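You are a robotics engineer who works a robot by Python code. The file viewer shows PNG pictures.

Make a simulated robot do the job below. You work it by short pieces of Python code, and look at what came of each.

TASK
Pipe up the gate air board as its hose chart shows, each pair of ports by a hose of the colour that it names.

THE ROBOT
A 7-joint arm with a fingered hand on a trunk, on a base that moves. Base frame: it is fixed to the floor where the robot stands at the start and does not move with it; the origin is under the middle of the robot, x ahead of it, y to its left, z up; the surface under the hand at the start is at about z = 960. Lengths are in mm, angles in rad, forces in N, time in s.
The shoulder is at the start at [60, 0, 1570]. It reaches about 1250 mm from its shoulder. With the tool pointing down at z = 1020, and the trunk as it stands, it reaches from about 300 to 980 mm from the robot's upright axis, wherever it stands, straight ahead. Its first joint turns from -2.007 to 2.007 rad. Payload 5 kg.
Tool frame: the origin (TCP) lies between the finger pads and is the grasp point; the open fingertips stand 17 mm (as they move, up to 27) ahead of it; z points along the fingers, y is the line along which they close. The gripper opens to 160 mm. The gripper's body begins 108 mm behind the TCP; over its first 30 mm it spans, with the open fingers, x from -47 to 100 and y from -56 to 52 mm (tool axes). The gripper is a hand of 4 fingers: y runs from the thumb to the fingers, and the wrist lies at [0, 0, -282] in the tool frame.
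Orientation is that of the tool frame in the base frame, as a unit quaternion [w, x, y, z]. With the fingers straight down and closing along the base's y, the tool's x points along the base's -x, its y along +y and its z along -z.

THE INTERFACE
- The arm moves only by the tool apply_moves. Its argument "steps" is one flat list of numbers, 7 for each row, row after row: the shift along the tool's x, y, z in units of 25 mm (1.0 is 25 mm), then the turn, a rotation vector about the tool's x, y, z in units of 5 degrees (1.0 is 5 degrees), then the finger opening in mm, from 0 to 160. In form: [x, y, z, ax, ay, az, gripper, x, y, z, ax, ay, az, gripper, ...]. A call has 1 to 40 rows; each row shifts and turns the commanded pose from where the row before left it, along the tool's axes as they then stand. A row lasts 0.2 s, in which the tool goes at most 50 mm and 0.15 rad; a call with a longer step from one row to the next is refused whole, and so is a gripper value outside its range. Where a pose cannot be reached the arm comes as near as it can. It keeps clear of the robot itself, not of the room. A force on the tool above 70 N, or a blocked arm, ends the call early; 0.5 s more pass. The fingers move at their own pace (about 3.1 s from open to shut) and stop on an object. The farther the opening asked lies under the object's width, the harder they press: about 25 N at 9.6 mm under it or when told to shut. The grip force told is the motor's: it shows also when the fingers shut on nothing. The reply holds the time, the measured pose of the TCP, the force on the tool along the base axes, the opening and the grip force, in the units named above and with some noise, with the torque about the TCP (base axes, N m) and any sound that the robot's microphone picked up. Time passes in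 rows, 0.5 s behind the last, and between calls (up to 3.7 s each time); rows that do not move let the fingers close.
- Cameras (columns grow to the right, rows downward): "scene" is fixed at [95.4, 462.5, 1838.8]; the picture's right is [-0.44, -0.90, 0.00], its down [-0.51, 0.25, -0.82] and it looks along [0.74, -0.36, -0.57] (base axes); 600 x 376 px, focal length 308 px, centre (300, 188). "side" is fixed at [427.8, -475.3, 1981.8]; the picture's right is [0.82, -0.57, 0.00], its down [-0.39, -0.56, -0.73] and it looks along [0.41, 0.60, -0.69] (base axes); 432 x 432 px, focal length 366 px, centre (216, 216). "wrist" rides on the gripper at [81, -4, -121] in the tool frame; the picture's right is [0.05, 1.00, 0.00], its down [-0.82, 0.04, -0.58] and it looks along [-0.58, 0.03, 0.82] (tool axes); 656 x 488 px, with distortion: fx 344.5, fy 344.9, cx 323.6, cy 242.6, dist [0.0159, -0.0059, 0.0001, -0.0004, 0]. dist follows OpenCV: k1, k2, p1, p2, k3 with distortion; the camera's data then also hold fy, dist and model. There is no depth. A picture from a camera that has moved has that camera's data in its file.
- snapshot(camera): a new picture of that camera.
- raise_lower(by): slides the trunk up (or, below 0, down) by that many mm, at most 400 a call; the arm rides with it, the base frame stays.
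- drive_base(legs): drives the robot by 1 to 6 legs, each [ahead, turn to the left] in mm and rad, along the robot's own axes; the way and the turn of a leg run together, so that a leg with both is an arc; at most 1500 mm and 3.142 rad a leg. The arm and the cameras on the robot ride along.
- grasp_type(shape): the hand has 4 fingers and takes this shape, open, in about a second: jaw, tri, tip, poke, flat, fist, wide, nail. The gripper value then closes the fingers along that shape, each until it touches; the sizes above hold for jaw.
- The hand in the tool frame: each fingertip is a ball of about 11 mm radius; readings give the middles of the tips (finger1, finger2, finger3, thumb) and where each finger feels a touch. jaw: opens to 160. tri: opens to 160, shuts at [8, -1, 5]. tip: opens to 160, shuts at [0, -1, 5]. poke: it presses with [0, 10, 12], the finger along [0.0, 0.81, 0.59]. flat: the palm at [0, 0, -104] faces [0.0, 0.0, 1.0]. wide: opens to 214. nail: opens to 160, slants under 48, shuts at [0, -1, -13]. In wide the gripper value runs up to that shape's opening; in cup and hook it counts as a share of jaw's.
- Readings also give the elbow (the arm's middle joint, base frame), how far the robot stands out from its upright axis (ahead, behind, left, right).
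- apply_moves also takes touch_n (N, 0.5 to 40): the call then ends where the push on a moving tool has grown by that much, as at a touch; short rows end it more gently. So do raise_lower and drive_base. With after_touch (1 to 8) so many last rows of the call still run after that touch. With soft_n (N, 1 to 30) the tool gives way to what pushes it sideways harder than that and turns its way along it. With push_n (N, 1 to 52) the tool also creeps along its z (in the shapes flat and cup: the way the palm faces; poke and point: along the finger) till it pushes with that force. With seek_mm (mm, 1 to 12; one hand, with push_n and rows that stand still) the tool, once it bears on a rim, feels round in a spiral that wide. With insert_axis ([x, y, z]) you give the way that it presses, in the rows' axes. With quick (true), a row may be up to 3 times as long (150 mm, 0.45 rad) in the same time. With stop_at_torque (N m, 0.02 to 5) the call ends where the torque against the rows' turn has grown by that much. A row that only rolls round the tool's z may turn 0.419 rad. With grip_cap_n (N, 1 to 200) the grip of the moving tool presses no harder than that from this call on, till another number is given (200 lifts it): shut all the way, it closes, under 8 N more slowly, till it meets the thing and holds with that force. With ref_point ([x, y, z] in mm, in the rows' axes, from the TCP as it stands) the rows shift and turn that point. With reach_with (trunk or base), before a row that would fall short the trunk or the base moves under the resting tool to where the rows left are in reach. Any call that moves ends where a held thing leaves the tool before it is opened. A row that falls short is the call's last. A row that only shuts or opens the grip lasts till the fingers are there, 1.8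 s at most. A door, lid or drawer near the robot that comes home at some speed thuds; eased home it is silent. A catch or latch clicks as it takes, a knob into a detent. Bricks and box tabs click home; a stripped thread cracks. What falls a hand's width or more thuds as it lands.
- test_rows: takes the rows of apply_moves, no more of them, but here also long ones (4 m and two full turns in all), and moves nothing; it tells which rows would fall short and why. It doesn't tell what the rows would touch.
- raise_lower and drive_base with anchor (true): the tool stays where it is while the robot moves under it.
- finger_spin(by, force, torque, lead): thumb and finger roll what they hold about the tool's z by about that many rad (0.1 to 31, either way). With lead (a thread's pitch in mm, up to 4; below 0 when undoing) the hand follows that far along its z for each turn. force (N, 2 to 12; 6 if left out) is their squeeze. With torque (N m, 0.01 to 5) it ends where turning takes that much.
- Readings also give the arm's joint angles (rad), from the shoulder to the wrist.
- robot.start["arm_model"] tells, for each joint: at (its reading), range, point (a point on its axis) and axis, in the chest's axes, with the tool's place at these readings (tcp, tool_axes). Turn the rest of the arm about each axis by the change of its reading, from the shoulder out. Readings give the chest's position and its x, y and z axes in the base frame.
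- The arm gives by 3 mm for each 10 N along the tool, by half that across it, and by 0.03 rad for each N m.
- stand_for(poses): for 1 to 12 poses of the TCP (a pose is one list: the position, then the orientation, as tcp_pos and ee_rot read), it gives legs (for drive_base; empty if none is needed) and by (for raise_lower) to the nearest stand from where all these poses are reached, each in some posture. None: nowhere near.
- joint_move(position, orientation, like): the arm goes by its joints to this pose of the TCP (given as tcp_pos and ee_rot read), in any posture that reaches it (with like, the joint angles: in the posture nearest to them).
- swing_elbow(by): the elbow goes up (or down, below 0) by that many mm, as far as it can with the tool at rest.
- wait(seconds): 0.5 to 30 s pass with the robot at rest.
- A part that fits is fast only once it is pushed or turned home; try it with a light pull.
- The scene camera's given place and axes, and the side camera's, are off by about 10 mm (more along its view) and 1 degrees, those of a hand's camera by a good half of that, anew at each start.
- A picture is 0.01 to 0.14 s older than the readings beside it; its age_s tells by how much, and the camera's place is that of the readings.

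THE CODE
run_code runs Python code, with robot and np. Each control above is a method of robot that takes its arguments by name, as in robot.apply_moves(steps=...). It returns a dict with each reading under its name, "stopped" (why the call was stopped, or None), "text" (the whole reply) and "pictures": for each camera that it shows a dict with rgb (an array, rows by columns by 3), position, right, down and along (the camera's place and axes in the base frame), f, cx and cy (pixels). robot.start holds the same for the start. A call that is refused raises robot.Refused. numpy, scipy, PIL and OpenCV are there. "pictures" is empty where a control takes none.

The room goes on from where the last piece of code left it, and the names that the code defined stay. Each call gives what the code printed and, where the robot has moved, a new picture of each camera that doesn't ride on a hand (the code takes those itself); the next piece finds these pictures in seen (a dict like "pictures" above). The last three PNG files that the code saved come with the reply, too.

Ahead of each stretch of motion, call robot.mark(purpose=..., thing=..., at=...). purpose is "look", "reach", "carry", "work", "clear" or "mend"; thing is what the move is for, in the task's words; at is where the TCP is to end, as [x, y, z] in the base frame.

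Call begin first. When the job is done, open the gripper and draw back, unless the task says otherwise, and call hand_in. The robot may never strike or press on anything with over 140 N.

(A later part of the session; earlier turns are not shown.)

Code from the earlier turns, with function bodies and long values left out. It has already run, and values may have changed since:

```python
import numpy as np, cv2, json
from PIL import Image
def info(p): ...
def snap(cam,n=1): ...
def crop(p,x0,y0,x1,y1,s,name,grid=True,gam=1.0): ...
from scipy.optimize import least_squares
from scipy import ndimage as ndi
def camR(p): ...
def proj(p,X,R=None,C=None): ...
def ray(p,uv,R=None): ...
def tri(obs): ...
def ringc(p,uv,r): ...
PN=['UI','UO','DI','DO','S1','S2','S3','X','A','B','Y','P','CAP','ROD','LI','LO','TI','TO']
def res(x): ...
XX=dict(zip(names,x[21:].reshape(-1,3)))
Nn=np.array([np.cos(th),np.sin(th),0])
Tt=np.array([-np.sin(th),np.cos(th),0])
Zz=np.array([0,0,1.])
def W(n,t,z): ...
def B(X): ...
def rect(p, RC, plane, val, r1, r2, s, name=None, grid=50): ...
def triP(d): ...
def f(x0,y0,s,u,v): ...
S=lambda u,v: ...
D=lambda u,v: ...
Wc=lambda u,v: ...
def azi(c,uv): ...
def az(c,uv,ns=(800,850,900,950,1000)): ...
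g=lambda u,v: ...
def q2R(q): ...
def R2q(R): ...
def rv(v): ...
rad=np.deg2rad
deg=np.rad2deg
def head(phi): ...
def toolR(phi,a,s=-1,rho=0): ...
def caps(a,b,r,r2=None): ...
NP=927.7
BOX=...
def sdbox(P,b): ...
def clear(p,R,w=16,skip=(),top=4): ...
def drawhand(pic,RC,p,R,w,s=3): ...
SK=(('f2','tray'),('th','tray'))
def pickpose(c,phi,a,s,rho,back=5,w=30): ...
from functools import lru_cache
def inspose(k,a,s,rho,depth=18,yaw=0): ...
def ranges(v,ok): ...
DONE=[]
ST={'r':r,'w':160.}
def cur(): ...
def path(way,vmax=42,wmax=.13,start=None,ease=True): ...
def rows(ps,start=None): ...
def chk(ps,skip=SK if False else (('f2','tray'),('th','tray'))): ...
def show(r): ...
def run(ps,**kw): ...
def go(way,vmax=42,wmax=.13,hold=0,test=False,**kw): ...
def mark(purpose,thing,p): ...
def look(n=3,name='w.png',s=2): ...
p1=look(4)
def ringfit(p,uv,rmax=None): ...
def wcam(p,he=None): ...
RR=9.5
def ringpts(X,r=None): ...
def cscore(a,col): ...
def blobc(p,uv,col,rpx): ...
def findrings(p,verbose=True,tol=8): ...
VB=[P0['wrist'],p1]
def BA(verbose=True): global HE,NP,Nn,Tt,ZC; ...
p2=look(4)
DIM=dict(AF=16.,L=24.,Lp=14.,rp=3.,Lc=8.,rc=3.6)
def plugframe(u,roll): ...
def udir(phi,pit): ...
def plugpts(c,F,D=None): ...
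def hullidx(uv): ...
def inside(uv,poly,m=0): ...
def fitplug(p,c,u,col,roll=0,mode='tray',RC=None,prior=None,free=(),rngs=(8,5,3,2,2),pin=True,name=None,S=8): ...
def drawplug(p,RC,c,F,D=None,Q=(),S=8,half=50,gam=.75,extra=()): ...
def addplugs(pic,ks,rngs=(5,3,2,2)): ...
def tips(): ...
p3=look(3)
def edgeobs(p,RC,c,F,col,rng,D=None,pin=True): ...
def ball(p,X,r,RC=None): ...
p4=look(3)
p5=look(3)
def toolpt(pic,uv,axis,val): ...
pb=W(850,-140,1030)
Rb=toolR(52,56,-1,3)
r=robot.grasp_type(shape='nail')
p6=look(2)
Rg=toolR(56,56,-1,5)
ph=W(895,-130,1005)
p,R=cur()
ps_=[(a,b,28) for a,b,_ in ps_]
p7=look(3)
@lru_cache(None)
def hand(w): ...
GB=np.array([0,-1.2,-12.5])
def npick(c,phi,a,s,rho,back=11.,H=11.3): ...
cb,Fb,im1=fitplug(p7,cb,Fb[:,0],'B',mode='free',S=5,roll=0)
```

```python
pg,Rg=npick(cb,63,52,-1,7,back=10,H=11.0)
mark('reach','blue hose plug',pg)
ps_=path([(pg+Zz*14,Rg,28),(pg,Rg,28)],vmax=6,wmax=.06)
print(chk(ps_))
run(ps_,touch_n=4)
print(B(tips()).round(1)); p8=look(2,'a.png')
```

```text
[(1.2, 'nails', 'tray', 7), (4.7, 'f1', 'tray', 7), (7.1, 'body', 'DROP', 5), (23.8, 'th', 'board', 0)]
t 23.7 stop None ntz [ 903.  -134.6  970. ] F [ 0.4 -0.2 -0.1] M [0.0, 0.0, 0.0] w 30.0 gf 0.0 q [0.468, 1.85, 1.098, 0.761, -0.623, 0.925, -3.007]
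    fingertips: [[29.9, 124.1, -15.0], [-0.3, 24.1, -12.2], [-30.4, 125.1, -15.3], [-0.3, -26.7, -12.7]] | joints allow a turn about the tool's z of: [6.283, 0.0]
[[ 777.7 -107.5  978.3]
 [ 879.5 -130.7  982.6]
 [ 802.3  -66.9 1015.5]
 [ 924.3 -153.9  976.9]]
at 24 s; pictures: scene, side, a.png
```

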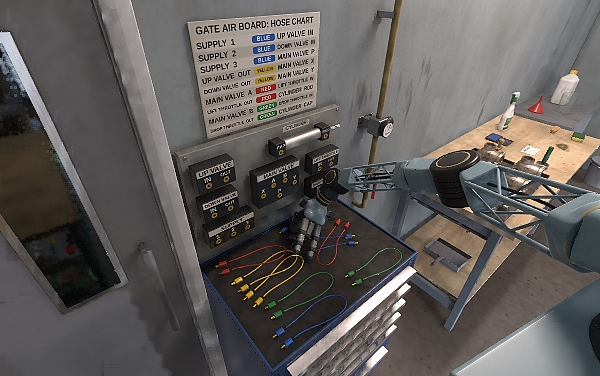

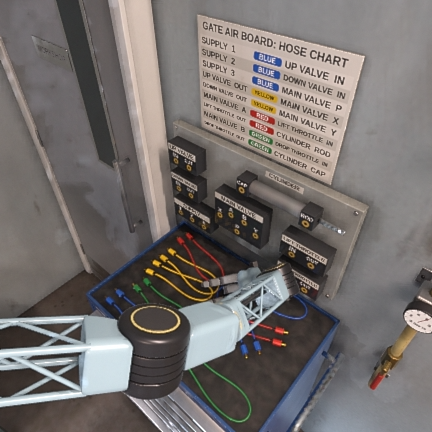

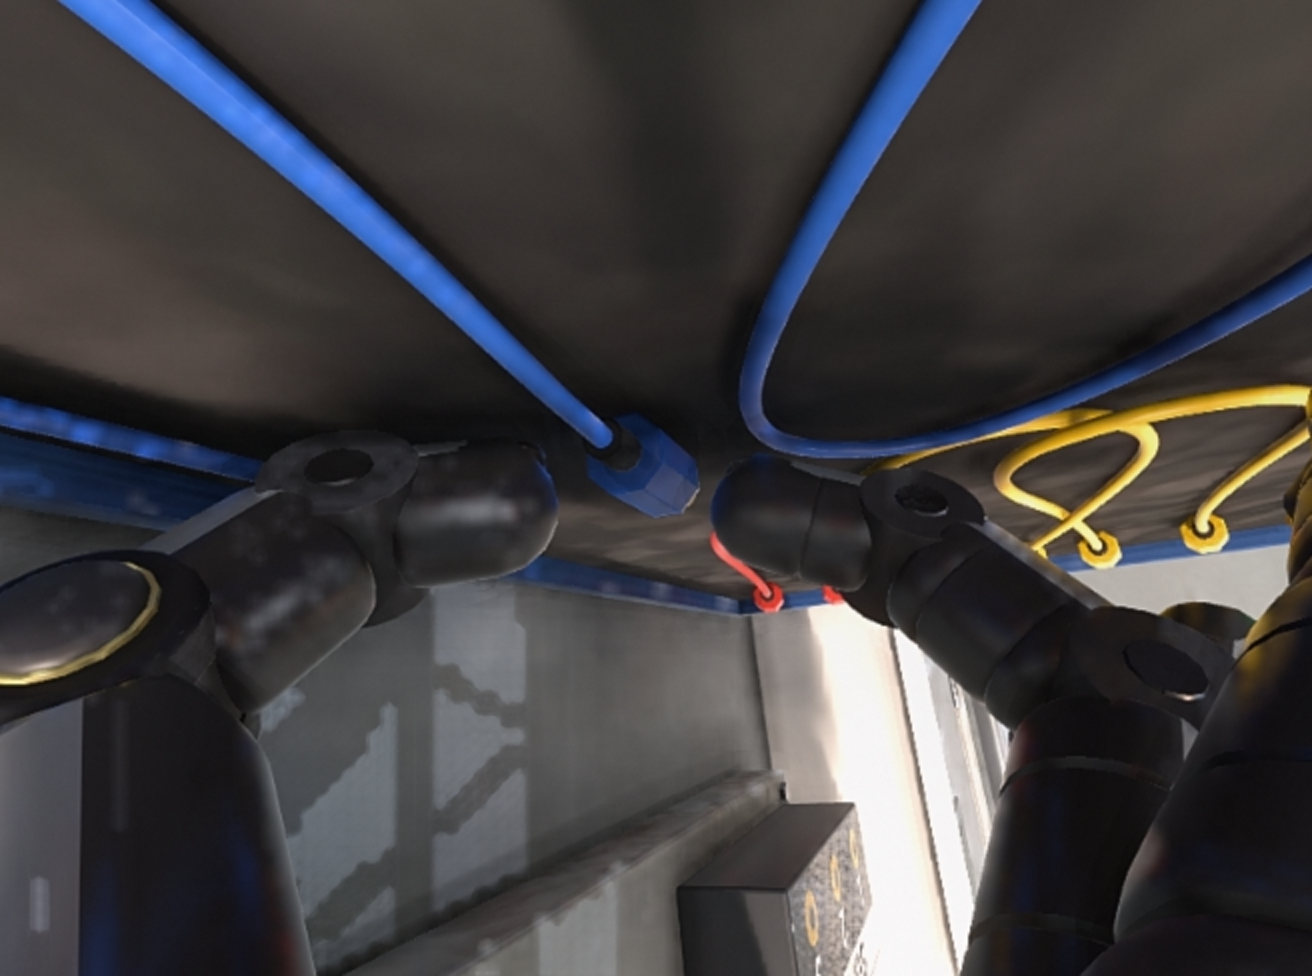

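```python
p,R=cur(); q=p-Zz*1.3
run([(p,R,22),(q,R,0),(q,R,0),(q,R,0),(q,R,0)],grip_cap_n=15)
print(B(tips()).round(1)); p9=look(3,None)
c,F,im=fitplug(p9,cb,head(70),'B',mode='free',S=6,pin=False)
T=tips()
Image.fromarray(drawplug(p9,wcam(p9),c,F,S=7,half=90,gam=.5,extra=[ball(p9,T[1],11),ball(p9,T[3],11)])).save('a.png')
```

```text
t 25.6 stop None ntz [ 903.3 -134.7  968.2] F [-0.9 -0.3  1.5] M [-0.04, -0.08, 0.02] w 9.7 gf 6.6 q [0.464, 1.852, 1.098, 0.756, -0.621, 0.925, -3.009]
    mean force: [-0.08, -0.32, 0.94] | fingertips: [[30.2, 118.7, -11.3], [-0.4, 13.1, -12.0], [-30.6, 117.3, -9.4], [-1.2, -19.9, -13.6]] | touch: [-, [-0.7, 6.7, -2.1], -, [3.4, -11.3, -3.0]] | joints allow a turn about the tool's z of: [6.283, 0.0]
[[ 783.3 -108.   972.8]
 [ 889.6 -135.5  979.4]
 [ 810.7  -66.7 1008.2]
 [ 918.8 -150.8  977.2]]
plug [ 912.6 -123.1  966.1] phi,pitch,roll [70.7  3.8  3.3] [] n 53 med 0.17 sd [0.2 1.1 0.3 0.4 0.7 1.4]
at 26 s; pictures: scene, side, a.png
```

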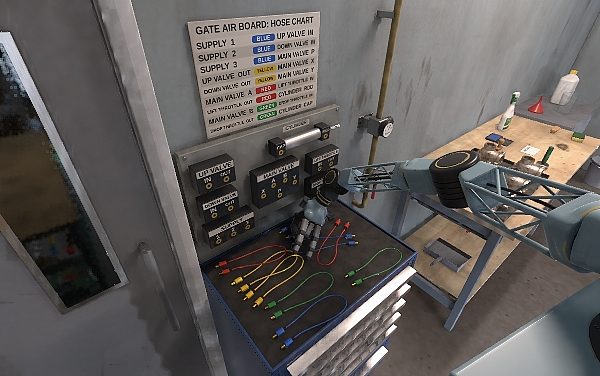

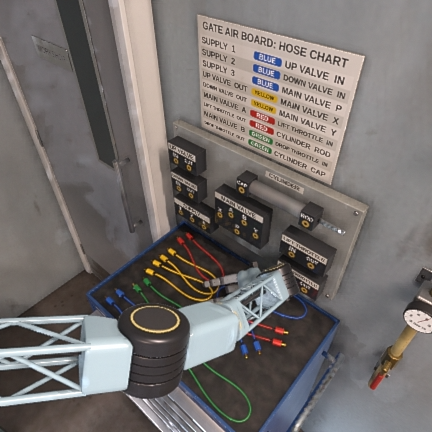

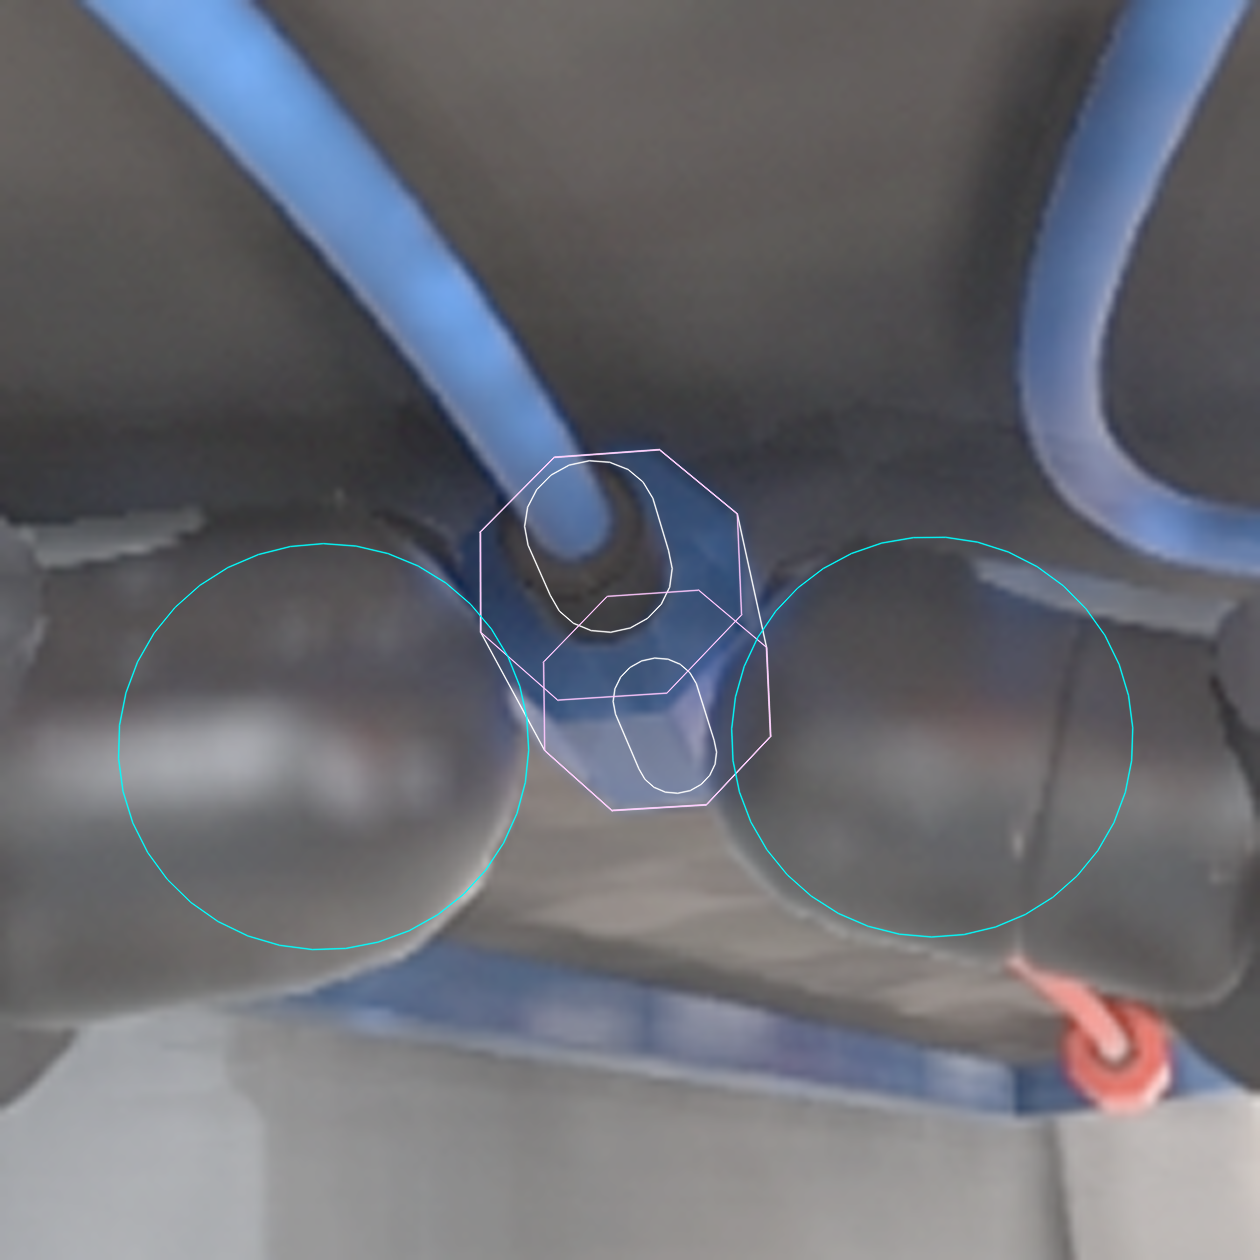

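```python
p,R=cur(); q=p+W(-25,15,45)
mark('carry','blue hose plug to SUPPLY 3',q)
ST['w']=0
run([(p,R,0)]+path([(p+W(-2,1,10),R,0),(q,toolR(55,52,-1,7),0)],vmax=10))
p10=look(3)
```

```text
t 27.7 stop None ntz [ 878.7 -120.1 1012.6] F [-0.9 -0.5 -0.3] M [-0.04, 0.0, -0.01] w 4.9 gf 14.4 q [0.595, 1.719, 1.012, 1.119, -0.637, 0.684, -2.761]
    fingertips: [[30.5, 95.5, 3.9], [0.1, 13.5, -10.6], [-30.3, 95.1, 3.9], [-0.3, -17.8, -13.0]] | touch: [-, [-0.1, 4.4, -2.2], -, [1.6, -9.9, -2.5]] | joints allow a turn about the tool's z of: [6.283, -0.349]
at 28 s; pictures: scene, side, w.png
```

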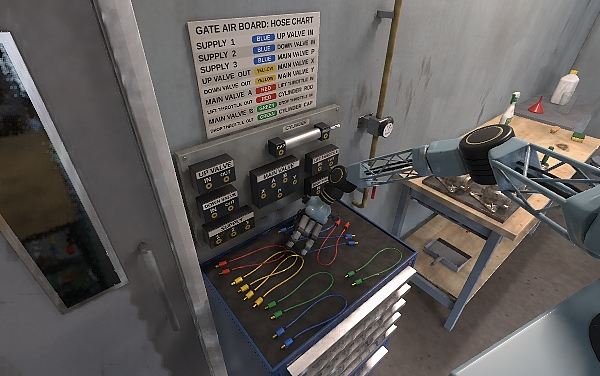

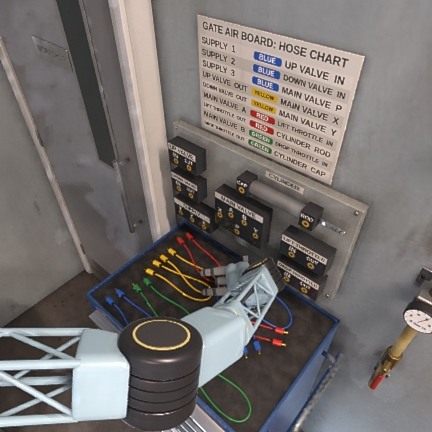

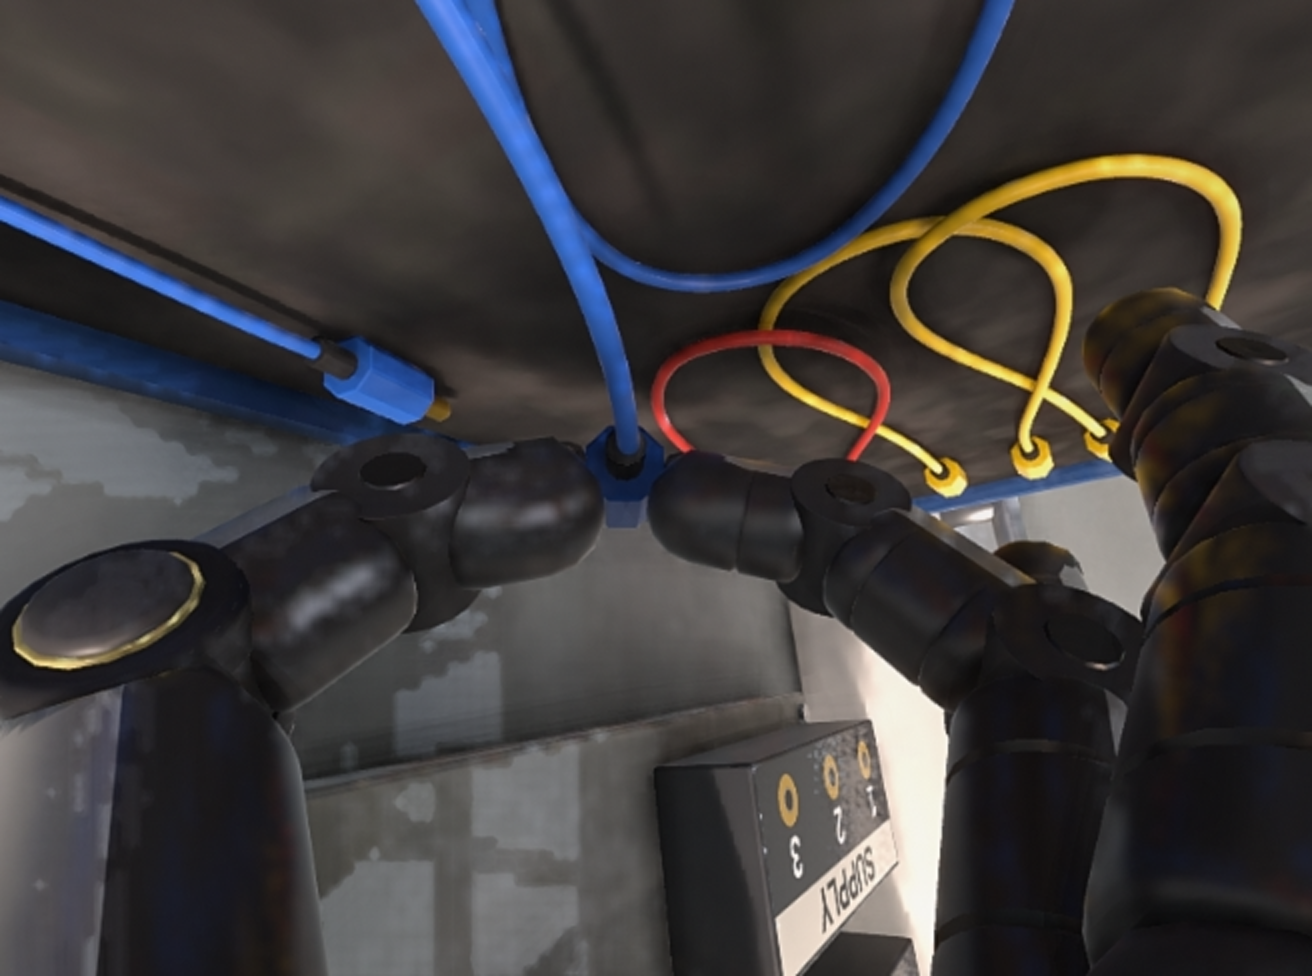

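```python
_eo=edgeobs
MASK=[]
def edgeobs(p,RC,c,F,col,rng,D=None,pin=True):
    ob=_eo(p,RC,c,F,col,rng,D,pin)
    for m in MASK: ob=[o for o in ob if not inside([o[5]],m,1.5)[0]]
    return ob
def tipmask(pic):
    p,R=pic['tcp']; t=np.array(ST['r']['fingertips']); out=[]
    for k,s in((1,1),(3,-1)):
        X=p+R@t[k]; out.append(np.vstack([ball(pic,X,11.6),ball(pic,X+R@np.array([0,s*25,-10]),12),ball(pic,X+R@np.array([0,-s*5,11.5]),2.5)]))
    return out
def inhand(pic,col,u_t,c_t=None,name='a.png',pin=True,rngs=(5,3,2,2,1.5),roll=0):
    global MASK
    p,R=pic['tcp']; t=np.array(ST['r']['fingertips']); g=(t[1]+t[3])/2; u_t=np.array(u_t,float)
    up=np.array([0,0,-1.])+u_t*u_t[2]; up/=np.linalg.norm(up)
    if c_t is None: c_t=g+u_t*10-up*11
    u=R@u_t; F0=plugframe(u,0); y=R[:,1]; ro=deg(np.arctan2(y@F0[:,2],y@F0[:,1])); ro=(ro+roll+22.5)%45-22.5
    MASK=tipmask(pic)
    try: c,F,im=fitplug(pic,p+R@c_t,u,col,roll=ro,mode='free',S=8,pin=pin,rngs=rngs)
    finally: m=MASK; MASK=[]
    if name: Image.fromarray(im).save(name)
    ct=R.T@(c-p); ut=R.T@F[:,0]; up=np.array([0,0,-1.])+ut*ut[2]; up/=np.linalg.norm(up)
    print('in tool: c',ct.round(1),'a',deg(np.arctan2(ut[0],ut[2])).round(1),'skew',deg(np.arcsin(ut[1])).round(1),'| from tips: ahead',((ct-g)@ut).round(1),'below',(-(ct-g)@up).round(1),'side',(ct-g)[1].round(1),'tip',(ct+ut*26.4).round(1))
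    return ct,ut
def ut_(a): return np.array([np.sin(rad(a)),0,np.cos(rad(a))])
ct,ut=inhand(p10,'B',ut_(-52),pin=False)
findrings(p10)
```

```text
plug [ 881.4 -119.5 1009.4] phi,pitch,roll [53.3 -5.4  6.6] [] n 15 med 0.08 sd [2.2 6.5 2.4 1.3 3.2 3.3]
in tool: c [ 0.2 -2.3  3.6] a -46.8 skew -2.6 | from tips: ahead 10.3 below 11.4 side -0.2 tip [-19.   -3.5  21.6]
S1(bad) [-15.1   7.8] d[1.7 2.9]; S2 [ 1.3 -1.1] d[-0.2  0.8]; S3 [ 1.8 -1.2] d[ 0.6 -0. ];
at 28 s; pictures: a.png
```

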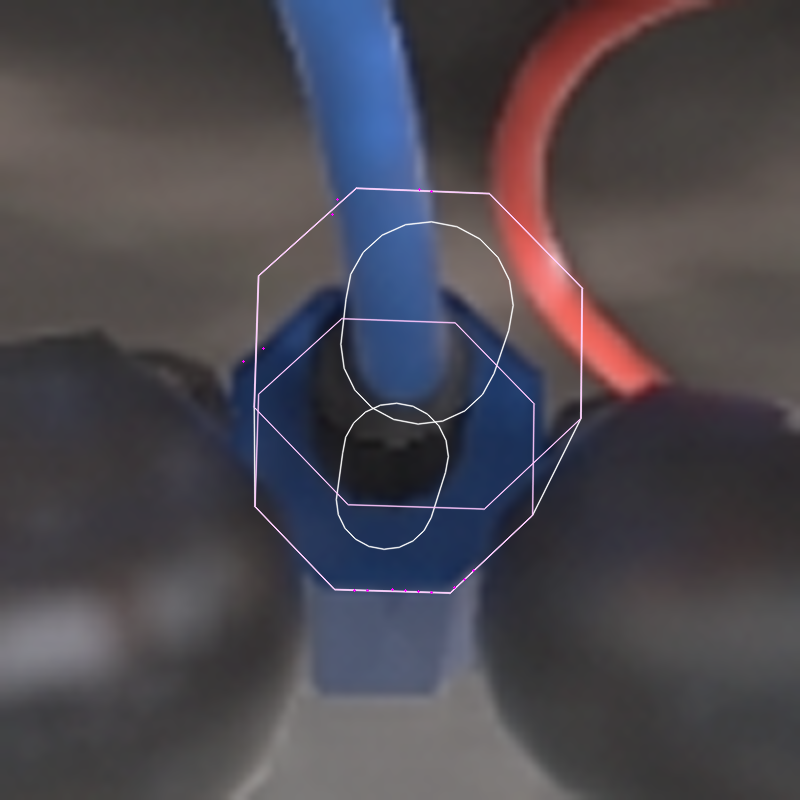

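```python
def vis_edges(c,F,C):
    # faces: 8 sides, rear(8), front(9); vertices 0-7 rear, 8-15 front
    an=np.pi/8+(np.arange(8)+.5)*np.pi/4; Cl=F.T@(C-c)
    v=list(Cl[1]*np.cos(an)+Cl[2]*np.sin(an)-DIM['AF']/2)+[-Cl[0]-12,Cl[0]-12]; v=np.array(v)/np.linalg.norm(Cl); E=[]
    for i in range(8):
        j=(i+1)%8
        for a,b,f1,f2 in((i,j,i,8),(8+i,8+j,i,9),(i,8+i,i,(i-1)%8)):
            if v[f1]>0 or v[f2]>0:
                sil=not(v[f1]>0 and v[f2]>0)
                if sil or min(v[f1],v[f2])>.12: E.append((a,b,sil))
    return E
def inpoly(q,poly,m):
    h=poly[hullidx(poly)]; d=np.roll(h,-1,0)-h; n=np.c_[d[:,1],-d[:,0]]; n/=np.linalg.norm(n,axis=1)[:,None]+1e-9
    n*=np.sign(((h-h.mean(0))*n).sum(1))[:,None]
    return (((q[:,None,:]-h[None])*n[None]).sum(2).max(1))<m
def samples(p,RC,c,F,masks,pin=True):
    b,pn,cl=plugpts(c,F); uv=proj(p,np.vstack([b,pn]),*RC); uc=proj(p,np.vstack([cl,cl[20:]-F[:,0]*5]),*RC); L=[]
    E=[(a,b_,0 if s else 2) for a,b_,s in vis_edges(c,F,RC[1])]
    if pin: h=hullidx(uv[16:])+16; E+=[(a,b_,1) for a,b_ in zip(h,np.roll(h,-1))]
    for a,b_,ty in E:
        ln=np.linalg.norm(uv[b_]-uv[a]); m=int(round(ln/1.5)) if ty!=1 else int(np.ceil(ln/1.5-.2))
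        L+=[(a,b_,(k+.5)/m,ty) for k in range(m)]
    L=np.array(L); I=L[:,0].astype(int);J=L[:,1].astype(int);K=L[:,2:3];ty=L[:,3].astype(int)
    q=uv[I]*(1-K)+uv[J]*K; ok=(q>4).all(1)&(q[:,0]<p['rgb'].shape[1]-5)&(q[:,1]<p['rgb'].shape[0]-5)
    if (RC[1]-c)@F[:,0]<0: ok&=~inpoly(q,uc,1.5)
    else: ok&=~((ty!=1)&inpoly(q,uv[16:],1.5))
    ok&=~((ty==1)&inpoly(q,uv[:16],2))
    for m in masks: ok&=~inpoly(q,m,1.)
    d=uv[J]-uv[I]; n=np.c_[d[:,1],-d[:,0]]/(np.linalg.norm(d,axis=1)[:,None]+1e-9)
    cen=np.where((ty==1)[:,None],uv[16:].mean(0),uv[:16].mean(0)); n*=np.where(((q-cen)*n).sum(1)<0,-1,1)[:,None]
    return I[ok],J[ok],K[ok],ty[ok],q[ok],n[ok]
def prep(p,col):
    key='prep'+col
    if key not in p:
        a=p['rgb'].astype(np.float32); a=255*(a/255)**.8; sc=cscore(a,col); br=a[...,0]*.6+a[...,1]*.4-a[...,2]
        ch=[a[...,0],a[...,1],a[...,2],sc,br]
        p[key]=np.array([[ndi.gaussian_filter(x,.7,order=o) for o in((0,1),(1,0))] for x in ch]),ndi.gaussian_filter(sc,.7),ndi.gaussian_filter(br,.7)
    return p[key]
def estr(p,col,q,n,ty):
    Gd,sc,br=prep(p,col); sh=q.shape[:-1]; x=q[...,0].ravel();y=q[...,1].ravel(); nx=np.broadcast_to(n[...,0],sh).ravel();ny=np.broadcast_to(n[...,1],sh).ravel(); t=np.broadcast_to(ty,sh).ravel()
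    mc=lambda A,y,x:ndi.map_coordinates(A,[y,x],order=1,mode='nearest')
    g=np.array([mc(Gd[k,0],y,x)*nx+mc(Gd[k,1],y,x)*ny for k in range(5)]); mag=np.sqrt((g[:3]**2).mean(0))
    sin=mc(sc,y-2*ny,x-2*nx); sout=mc(sc,y+2*ny,x+2*nx); bin_=mc(br,y-2*ny,x-2*nx)
    s=np.where(t==0,(np.clip(-g[3],0,None)*.6+.6*mag)*(sin>12)*(sin>sout+4),np.where(t==1,(np.clip(-g[4],0,None)*.6+.6*mag)*(bin_>12),mag*(np.minimum(sin,sout)>12)))
    return s.reshape(sh)
def fit2(p,RC,c,u,col,roll,masks=(),prior=None,pin=True,search=((-4,-2,0,2,4),(-4,-2,0,2,4),(-8,0,8),(0,)),S=8,half=50,quiet=False):
    ub=B(u); x0=np.r_[c,deg(np.arctan2(ub[1],ub[0])),deg(np.arcsin(ub[2])),roll]
    un=lambda x:(x[:3],plugframe(udir(x[3],x[4]),rad(x[5])))
    def score(x,rg=0):
        I,J,K,ty,q,n=samples(p,RC,*un(x),masks,pin)
        if len(I)<8: return 0
        s=np.arange(-rg,rg+.1,.5); e=estr(p,col,q[:,None]+n[:,None]*s[None,:,None],n[:,None],ty[:,None]).max(1)
        return (np.tanh(e/8)*np.where(ty==2,.6,1)).sum()/(len(I)+25)
    prior=prior or (lambda x:np.r_[(x[:3]-x0[:3])/5,(x[3:5]-x0[3:5])/10,(x[5]-x0[5])/10])
    def refine(x,rngs):
        for rg in rngs:
            I,J,K,ty,q,n=samples(p,RC,*un(x),masks,pin); s=np.arange(-rg-.25,rg+.3,.25)
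            e=estr(p,col,q[:,None]+n[:,None]*s[None,:,None],n[:,None],ty[:,None]); e=ndi.gaussian_filter1d(e,1,axis=1); ii=e.argmax(1); em=e.max(1)
            ok=(ii>0)&(ii<len(s)-1)&(em>2.5); i2=np.clip(ii,1,len(s)-2); ar=np.arange(len(I)); den=e[ar,i2-1]-2*e[ar,i2]+e[ar,i2+1]
            off=s[i2]+.125*(e[ar,i2-1]-e[ar,i2+1])/np.minimum(den,-1e-6); Q=(q+n*off[:,None])[ok]; I,J,K,n=I[ok],J[ok],K[ok],n[ok]; wt=np.tanh(em[ok]/8)
            if len(I)<8: return x,None,Q
            def res(x):
                b,pn,_=plugpts(*un(x)); uv=proj(p,np.vstack([b,pn]),*RC)
                return np.r_[((uv[I]*(1-K)+uv[J]*K-Q)*n).sum(1)/.4*wt,prior(x)*1.5]
            so=least_squares(res,x,loss='soft_l1',max_nfev=15); x=so.x
        return x,so,Q
    cand=[]
    for a in search[0]:
        for b in search[1]:
            for pi in search[2]:
                for ya in search[3]:
                    x=x0.copy(); x[:3]+=RC[0][:,0]*a+RC[0][:,1]*b; x[4]+=pi; x[3]+=ya; cand.append((score(x,2),x))
    cand.sort(key=lambda t:-t[0]); out=[]
    for _,x in cand[:4]:
        x,so,Q=refine(x,(4,3,2,1.5,1.5)); out.append((score(x) if so is not None else 0,x,so,Q))
    sc_,x,so,Q=max(out,key=lambda t:t[0]); c,F=un(x)
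    if not quiet and so is not None: print('plug',B(c).round(1),'phi,pitch,roll',x[3:].round(1),'score',round(sc_,2),'n',len(Q),'med',np.median(np.abs(so.fun[:len(Q)])*.4).round(2),'sd',np.sqrt(np.diag(np.linalg.pinv(so.jac.T@so.jac))).round(1))
    return c,F,drawplug(p,RC,c,F,None,Q,S,half,.6)
def inhand(pic,col,u_t,c_t=None,name='a.png',pin=True,fine=False):
    p,R=pic['tcp']; t=np.array(pic.get('tips',ST['r']['fingertips'])); g=(t[1]+t[3])/2; u_t=np.array(u_t,float)
    up=np.array([0,0,-1.])+u_t*u_t[2]; up/=np.linalg.norm(up)
    if c_t is None: c_t=g+u_t*10-up*10
    u=R@u_t; F0=plugframe(u,0); y=R[:,1]; ro=deg(np.arctan2(y@F0[:,2],y@F0[:,1])); ro=(ro+22.5)%45-22.5
    kw=dict(search=((0,),(-1.5,0,1.5),(0,),(0,))) if fine else dict(search=((-2,0,2),(-6,-4,-2,0,2,4,6),(-10,-5,0,5,10),(0,)))
    c,F,im=fit2(pic,wcam(pic),p+R@c_t,u,col,ro,tipmask(pic),pin=pin,**kw)
    if name: Image.fromarray(im).save(name)
    ct=R.T@(c-p); ut=R.T@F[:,0]; up=np.array([0,0,-1.])+ut*ut[2]; up/=np.linalg.norm(up)
    print('in tool: c',ct.round(1),'a',deg(np.arctan2(ut[0],ut[2])).round(1),'skew',deg(np.arcsin(ut[1])).round(1),'| from tips: ahead',((ct-g)@ut).round(1),'below',(-(ct-g)@up).round(1),'side',(ct-g)[1].round(1),'tip',(ct+ut*26.4).round(1))
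    return ct,ut
import time;t0=time.time()
ct,ut=inhand(p10,'B',ut_(-52),pin=False); print(time.time()-t0)
```

```text
plug [ 886.1 -115.7 1012.9] phi,pitch,roll [53.9 -0.2  4.9] score 0.51 n 58 med 0.08 sd [0.2 0.4 0.1 0.5 0.2 0.7]
in tool: c [-6.7 -3.5  4.3] a -51.8 skew -1.3 | from tips: ahead 15.2 below 8.5 side -1.4 tip [-27.5  -4.1  20.6]
1.4835107326507568
at 28 s; pictures: a.png
```

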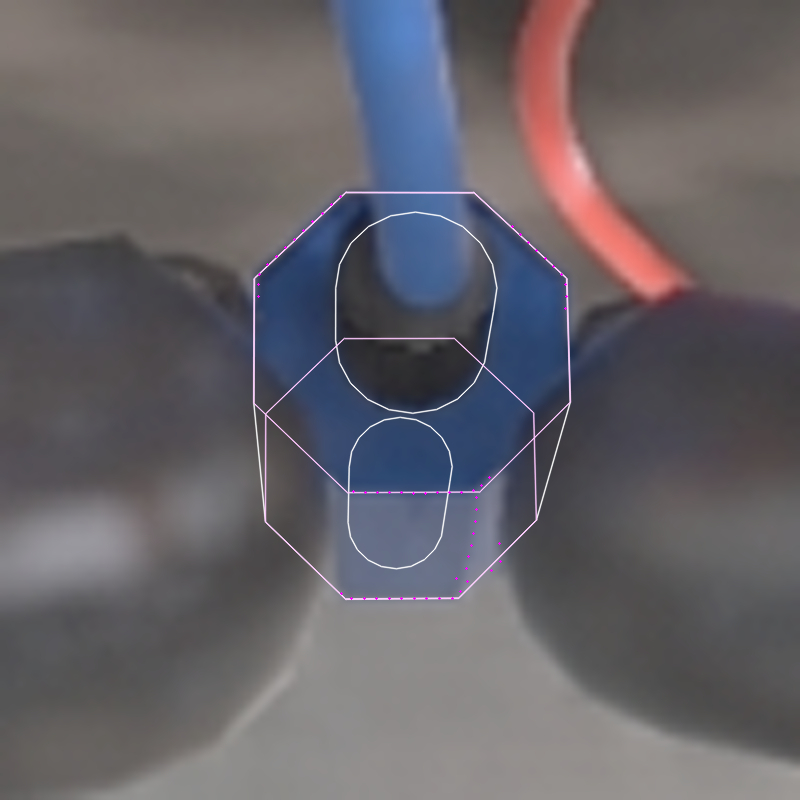

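```python
_h2=hand.__wrapped__
IDLE=[None]
@lru_cache(None)
def _hh(w,yi,zi):
    H=_h2(w); k=np.clip((125-yi)/34,0,1.2)
    for nm,x in (('f1',30),('f3',-30.2)):
        tip=np.array([x,yi,zi]); dip=np.array([x,104-13*k,-34+12*k]); pip=np.array([x,77-6*k,-64+2*k])
        H[nm]=np.array(caps(tip,dip,11,12)+caps(dip,pip,12,13)+caps(pip,(x,36,-108),13,13.5)+[np.r_[tip+[dx,0,0]+(tip-dip)/np.linalg.norm(tip-dip)*12+np.array([0,(tip-dip)[2],-(tip-dip)[1]])/np.linalg.norm(tip-dip)*9.5,1.] for dx in(-7.4,7.4)])
    return H
def hand(w):
    yi,zi=IDLE[0] or ((95,4) if w<=16 else (123,-13)); return _hh(w,yi,zi)
def alignR(ut,u,rho):
    up=np.array([0,0,-1.])+ut*ut[2]; up/=np.linalg.norm(up); A=np.c_[ut,np.cross(up,ut),up]
    z=Zz-u*u[2]; z/=np.linalg.norm(z); R=np.c_[u,np.cross(z,u),z]@A.T
    return rv(u*np.sign(np.cross(R[:,1],z)@u)*rad(rho))@R
def ins(k,ct,ut,rho,off=0,X=None):
    R=alignR(ut,Nn,rho); X=XX[k] if X is None else X
    return X-Nn*(12+off)-R@ct,R
def rollscan(k,ct,ut,rh=np.arange(-90,121,5)):
    out=[]
    for ro in rh:
        c=[x for x in clear(*ins(k,ct,ut,ro),10,top=8) if not(x[1] in('nails','f2','th') and x[0]>4 and not x[2].startswith('plug'))]; out.append(f'{ro}:{c[0][0]:.0f}'+('' if c[0][0]>3 else f'({c[0][1]}-{c[0][2]})'))
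    print(k,' '.join(out))
ct2=ct-ut*2
for k in('S3','P','S2','DI'): rollscan(k,ct2,ut)
```

```text
S3 -90:36 -85:36 -80:34 -75:32 -70:32 -65:29 -60:24 -55:20 -50:16 -45:11 -40:7 -35:3(f3-SUP) -30:-2(f3-SUP) -25:-6(f3-SUP) -20:-12(f3-SUP) -15:-15(f3-SUP) -10:-17(f3-SUP) -5:-17(f3-SUP) 0:-20(f3-SUP) 5:-20(f3-SUP) 10:-20(f3-SUP) 15:-20(f3-SUP) 20:-17(f3-SUP) 25:-13(f3-SUP) 30:-6(f3-SUP) 35:1(f3-SUP) 40:-2(f3-DOWN) 45:-5(f3-DOWN) 50:-8(f3-DOWN) 55:-12(f3-DOWN) 60:-12(f3-DOWN) 65:-15(f3-DOWN) 70:-11(f3-DOWN) 75:-8(f3-DOWN) 80:1(f3-DOWN) 85:11 90:6 95:2(f3-MAIN) 100:-3(f3-MAIN) 105:-6(f3-MAIN) 110:-12(f3-MAIN) 115:-13(f3-MAIN) 120:-17(f3-MAIN)
P -90:23 -85:23 -80:23 -75:23 -70:23 -65:23 -60:22 -55:18 -50:14 -45:10 -40:7 -35:5 -30:2(f3-MAIN) -25:-1(f3-MAIN) -20:-1(f3-MAIN) -15:-1(f3-MAIN) -10:-0(f3-MAIN) -5:-0(f3-MAIN) 0:-2(f3-MAIN) 5:-4(f3-MAIN) 10:-7(f3-MAIN) 15:-10(f3-MAIN) 20:-12(f3-MAIN) 25:-16(f3-MAIN) 30:-17(f3-MAIN) 35:-17(f3-MAIN) 40:-17(f3-MAIN) 45:-18(f3-MAIN) 50:-19(f3-MAIN) 55:-19(f3-MAIN) 60:-17(f3-MAIN) 65:-17(f3-MAIN) 70:-17(f3-MAIN) 75:-17(f3-MAIN) 80:-17(f3-MAIN) 85:-17(f3-MAIN) 90:-17(f3-MAIN) 95:-17(f3-MAIN) 100:-17(f3-MAIN) 105:-17(f3-MAIN) 110:-17(f3-MAIN) 115:-19(f3-MAIN) 120:-19(f3-MAIN)
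S2 -90:16 -85:16 -80:15 -75:14 -70:14 -65:15 -60:16 -55:18 -50:17 -45:13 -40:10 -35:8 -30:4 -25:2(f3-SUP) -20:2(f3-SUP) -15:3(f3-SUP) -10:4 -5:3 0:2(f3-SUP) 5:-1(f3-SUP) 10:-4(f3-SUP) 15:-7(f3-SUP) 20:-11(f3-SUP) 25:-12(f3-SUP) 30:-6(f3-SUP) 35:1(f3-SUP) 40:-2(f3-DOWN) 45:-6(f3-DOWN) 50:-8(f3-DOWN) 55:-12(f3-DOWN) 60:-12(f3-DOWN) 65:-15(f3-DOWN) 70:-17(f3-DOWN) 75:-18(f3-DOWN) 80:-19(f3-DOWN) 85:-19(f3-DOWN) 90:-19(f3-DOWN) 95:-17(f3-DOWN) 100:-14(f3-DOWN) 105:-6(f3-DOWN) 110:3(f3-DOWN) 115:1(wrist-tray) 120:-16(wrist-tray)
DI -90:-18(f3-SUP) -85:-17(f3-SUP) -80:-13(f3-SUP) -75:-16(f3-frame) -70:-16(f3-frame) -65:-19(f3-frame) -60:-19(f3-frame) -55:-21(f3-frame) -50:-22(f3-frame) -45:-23(f3-frame) -40:-23(f3-frame) -35:-22(f3-frame) -30:-23(f3-frame) -25:-24(f3-frame) -20:-24(f3-frame) -15:-24(f3-frame) -10:-23(f3-frame) -5:-21(f3-frame) 0:-21(f3-frame) 5:-20(f3-frame) 10:-20(f1-frame) 15:-20(f1-frame) 20:-20(f1-frame) 25:-20(f1-frame) 30:-19(f1-frame) 35:-16(f1-frame) 40:-12(f1-frame) 45:-8(f1-frame) 50:-8(f1-frame) 55:-6(f3-UP) 60:-11(f3-UP) 65:-12(f3-UP) 70:-16(f3-UP) 75:-17(f3-UP) 80:-18(f3-UP) 85:-18(f3-UP) 90:-18(f3-UP) 95:-17(f3-UP) 100:-15(f3-UP) 105:-12(f3-UP) 110:-8(f3-UP) 115:-8(f3-UP) 120:-3(f3-UP)
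at 28 s; pictures: none, as the robot has not moved
```

```python
pi_,Ri=ins('S3',ct2,ut,-50)
pa=pi_-Nn*85-Zz*12
mark('carry','blue hose plug to SUPPLY 3',pi_)
ps_=go([(W(850,-60,1065),alignR(ut,head(28),-15),0),(pa,Ri,0)],vmax=28,wmax=.11,test=True)
run(ps_,grip_cap_n=9)
p11=look(4); findrings(p11)
ct,ut=inhand(p11,'B',ut,ct,pin=False)
```

```text
15 rows [(27.4, 'f1', 'tray', 14), (38.2, 'body', 'MAIN', 0), (42.4, 'th', 'board', 0), (50.0, 'f3', 'tray', 14)]
every row is in reach
fingertips at the last pose, as now bent (base frame): [[759.0, 278.0, 1005.0], [781.0, 255.0, 1088.0], [798.0, 318.0, 1028.0], [785.0, 237.0, 1113.0]]
t 31.5 stop None ntz [ 826.2   48.1 1093.3] F [-0.2  0.1 -0.4] M [0.01, 0.0, -0.04] w 4.7 gf 9.7 q [-0.846, 1.312, -0.3, 1.635, 1.447, -0.719, -2.871]
    fingertips: [[30.6, 93.8, 4.0], [-0.1, 11.7, -11.0], [-30.3, 95.1, 3.9], [-0.3, -17.8, -13.0]] | touch: [-, [0.9, 5.2, -0.9], -, [1.3, -10.1, -1.1]] | joints allow a turn about the tool's z of: [6.283, 0.0]
S1(bad) [4.3 7. ] d[0.6 0.9]; S2 [3.2 5.1] d[0.3 0.5]; S3(bad) [1.6 3.5] d[-0.   0.5]; X(bad) [-24.8   2.6] d[-1.7  1.7]; A(bad) [-3.7  2.4] d[-0.4  1.4]; Y [-3.9  1.7] d[-0.5 -0.6]; P [-2.7  1.7] d[0.1 0.5]; 
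plug [ 832.9   46.9 1097.3] phi,pitch,roll [ 3.4  3.  -9.2] score 0.49 n 55 med 0.13 sd [0.5 0.1 0.1 0.3 0.4 0.7]
in tool: c [-6.2 -4.1  2.9] a -56.1 skew -1.2 | from tips: ahead 13.3 below 9.0 side -1.0 tip [-28.1  -4.6  17.6]
at 31 s; pictures: scene, side, w.png, a.png
```

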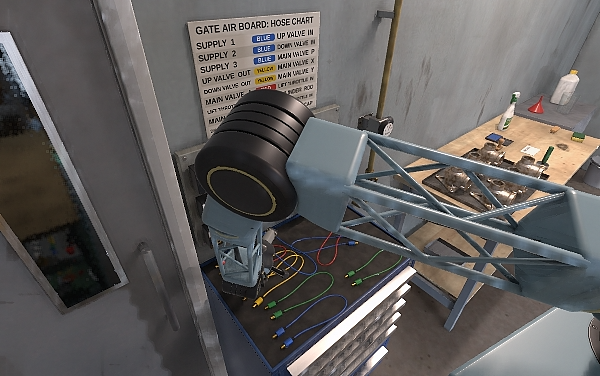

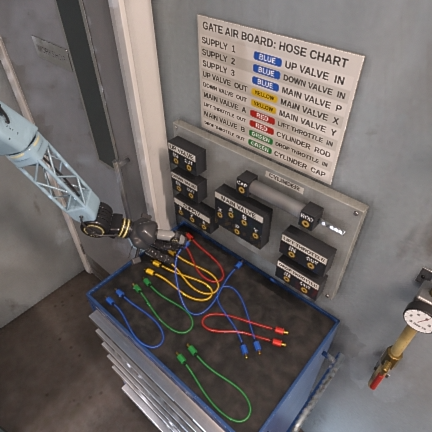

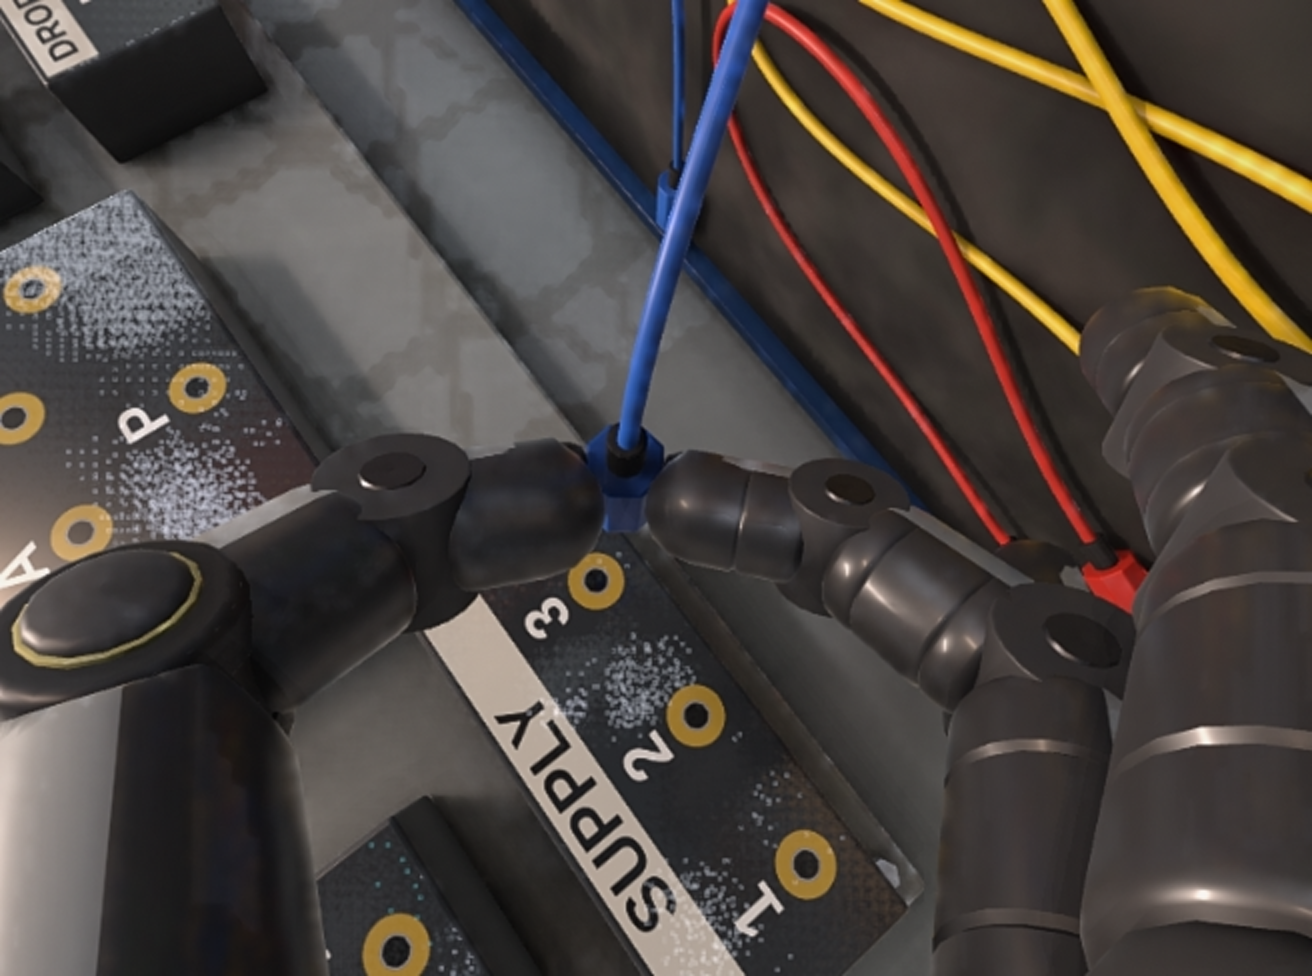

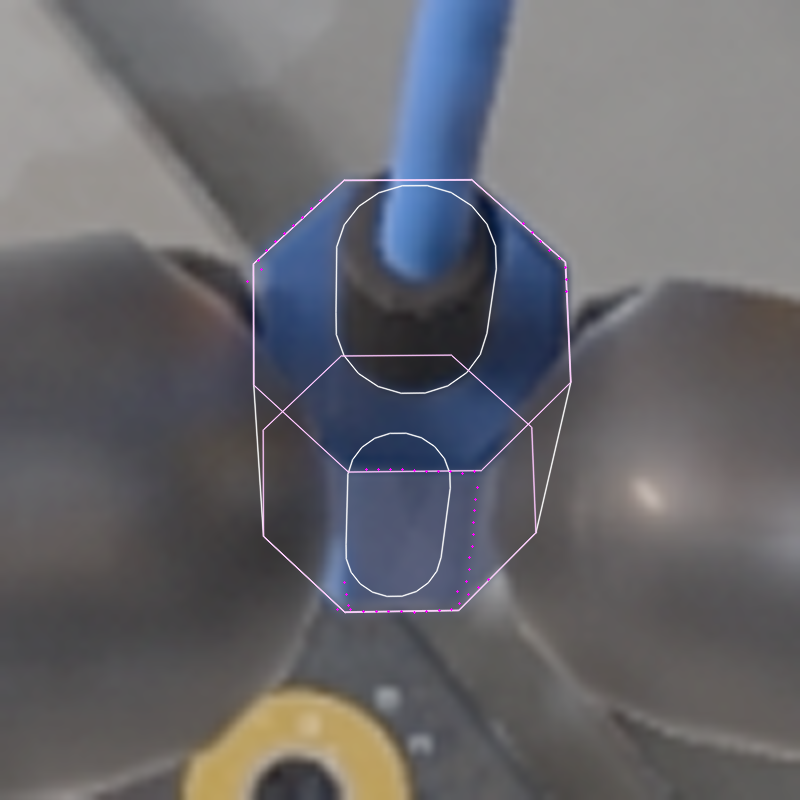

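```python
def ringedge(p,X,RC,tol=9):
    a=p['rgb'].astype(np.float32); sc=ndi.gaussian_filter(a[...,0]*.6+a[...,1]*.4-a[...,2],.5)
    an=np.linspace(0,2*np.pi,48,endpoint=False); D=np.outer(np.cos(an),Tt)+np.outer(np.sin(an),Zz)
    e=proj(p,X+RR*D,*RC); c0=proj(p,X,*RC)[0]; mid=proj(p,X+6.5*D,*RC); out=proj(p,X+11.5*D,*RC); inn=proj(p,X+1.5*D,*RC)
    mc=lambda q:ndi.map_coordinates(sc,[q[...,1],q[...,0]],order=1,mode='constant',cval=0)
    g=np.arange(-tol,tol+.1,1.); O=np.array(np.meshgrid(g,g)).reshape(2,-1).T
    v=np.clip(mc(mid[None]+O[:,None]),0,60).mean(1)-np.clip(mc(out[None]+O[:,None]),0,60).mean(1)-.5*np.clip(mc(inn[None]+O[:,None]),0,60).mean(1)
    if v.max()<15: return None
    o=O[v.argmax()].copy(); tg=np.roll(e,-1,0)-np.roll(e,1,0); n=np.c_[tg[:,1],-tg[:,0]]; n/=np.linalg.norm(n,axis=1)[:,None]; n*=np.sign(((e-c0)*n).sum(1))[:,None]; dr=0
    for it in range(3):
        s=np.arange(-3,3.01,.25); q=e+o+n*dr; V=mc(q[:,None]+n[:,None]*s[None,:,None]); Gd=-ndi.gaussian_filter1d(V,2,axis=1,order=1)*4
        ii=Gd[:,2:-2].argmax(1)+2; ar=np.arange(48); gm=Gd[ar,ii]; den=np.minimum(Gd[ar,ii-1]-2*gm+Gd[ar,ii+1],-1e-6); off=s[ii]+.125*(Gd[ar,ii-1]-Gd[ar,ii+1])/den
        ok=(gm>8)&(ii>2)&(ii<len(s)-3)&(q>2).all(1)&(q[:,0]<653)&(q[:,1]<485)
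        if ok.sum()<22: return None
        so=least_squares(lambda x:np.r_[(n[ok]@x[:2]+x[2]-off[ok])/.15,(x[2]+dr-.2)/.4],[0,0,0],loss='cauchy'); o+=so.x[:2]; dr+=so.x[2]
    inl=(np.abs(so.fun[:-1])<2.2).sum()
    return c0+o,o,dr,inl
def findrings(p,verbose=True,tol=9,minin=30):
    RC=wcam(p); ob={k:v for k,v in p.get('ob',{}).items() if k not in PN}; txt=''
    for k in PN:
        if k in DONE or (XX[k]-RC[1])@RC[0][:,2]<40: continue
        c=proj(p,XX[k],*RC)[0]
        if not(5<c[0]<651 and 5<c[1]<483): continue
        o=ringedge(p,XX[k],RC,tol)
        if o is None: continue
        ok=o[3]>=minin; txt+=f"{k}{'' if ok else '(bad)'} {o[1].round(1)} dr{o[2]:.1f} n{o[3]}; "
        if ok: ob[k]=o[0]
    if verbose: print(txt)
    p['ob']=ob; return ob
for pic in (p1,p2,p6,p10,p11): findrings(pic)
VB+= [p6,p10,p11]; BA()
ct,ut=inhand(p11,'B',ut,ct,pin=False,name=None)
crop(seen['side'],90,180,300,350,6,'a.png')
```

```text
UI [-0.  -0.4] dr0.0 n36; UO [ 0.2 -0.3] dr0.1 n34; DI(bad) [ 0.  -0.3] dr0.1 n29; DO [ 0.2 -0.3] dr0.1 n34; S2 [ 0.3 -0.4] dr0.0 n31; S3 [ 0.4 -0.4] dr0.1 n37; X [ 0.4 -0.3] dr0.1 n48; A [ 0.4 -0.4] dr-0.0 n48; 
S3(bad) [-0.5  0.3] dr0.0 n29; 
S1(bad) [-0.3 -0.7] dr0.1 n29; S2 [-0.5 -1.1] dr0.0 n33; S3 [-0.5 -0.9] dr0.0 n37; 
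S2 [ 1.3 -1.7] dr0.1 n31; S3 [ 1.8 -1.3] dr-0.0 n39; 
DO [-0.9  8.3] dr0.4 n32; S1 [4.3 7. ] dr0.5 n48; S2 [3.2 5. ] dr0.4 n48; S3 [1.6 3.3] dr0.3 n42; A [-3.5  2.7] dr0.3 n41; B(bad) [-4.3  2.1] dr0.2 n29; Y [-3.5  1.2] dr0.3 n44; P [-2.6  1.7] dr0.3 n48; 
cost 41.2 of 364 HE [-0.0072  0.003   0.0058  1.139  -1.423   5.0486] sd [0.0014 0.002  0.0016 0.9988 0.9828 0.7861 0.0024 0.7506 0.9301] plane [  0.2414 927.8834 968.7366]
[[ 0.0011 -0.0007 -0.0005 -0.118  -0.2323 -0.1821]
 [-0.0003 -0.      0.0008 -0.1519 -0.2019 -0.0143]
 [ 0.0003  0.0005 -0.0002  0.2684 -0.0845  0.0362]
 [-0.0006  0.0012 -0.0004  0.416   0.171  -0.1395]
 [-0.0006 -0.0012  0.0007 -0.5521  0.1925  0.0123]
 [-0.0001  0.0003 -0.0002  0.1092  0.1364  0.3539]]
{'UI': [927.9, 153.3, 1324.5], 'UO': [927.9, 97.5, 1324.5], 'DI': [927.9, 153.9, 1213.8], 'DO': [927.9, 97.7, 1214.6], 'S1': [927.9, 156.0, 1104.8], 'S2': [927.9, 101.0, 1104.7], 'S3': [927.9, 46.2, 1104.7], 'X': [927.8, -25.9, 1204.5], 'A': [927.8, -68.9, 1230.3], 'B': [927.9, -119.0, 1229.8], 'Y': [927.9, -161.9, 1204.2], 'P': [927.8, -93.9, 1176.3], 'CAP': [927.8, -104.1, 1345.3], 'ROD': [927.9, -304.1, 1344.6], 'LI': [927.9, -284.0, 1213.8], 'LO': [927.9, -343.6, 1213.7], 'TI': [927.9, -284.2, 1103.4], 'TO': [927.9, -343.8, 1103.1], 'R1a': [953.1, 148.9, 968.4], 'R1b': [914.3, 157.9, 968.5], 'Y1a': [855.0, 142.2, 968.7], 'Y1b': [816.4, 142.2, 968.9], 'Y2a': [781.4, 144.9, 968.6], 'Y2b': [742.1, 137.4, 968.6], 'G1a': [706.3, 108.9, 968.7], 'G1b': [667.1, 113.3, 968.8], 'B1a': [617.8, 143.0, 968.7], 'B1b': [578.1, 142.6, 968.8], 'B2a': [953.6, -128.3, 968.9], 'B2b': [914.2, -130.0, 968.9], 'R2a': [848.1, -331.4, 968.9], 'R2b': [812.1, -347.6, 968.9], 'B3a': [765.1, -308.9, 968.6], 'B3b': [732.1, -286.9, 968.6], 'G2a': [631.9, -174.4, 969.0], 'G2b':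 [592.5, -169.6, 968.8]}
plug [ 834.7   43.8 1094.3] phi,pitch,roll [ 4.2  2.2 -7.5] score 0.51 n 61 med 0.1 sd [0.5 0.1 0.1 0.4 0.4 0.9]
in tool: c [-6.2 -2.   5.7] a -56.4 skew -0.0 | from tips: ahead 14.8 below 11.4 side 1.1 tip [-28.1  -2.   20.3]
at 31 s; pictures: a.png
```

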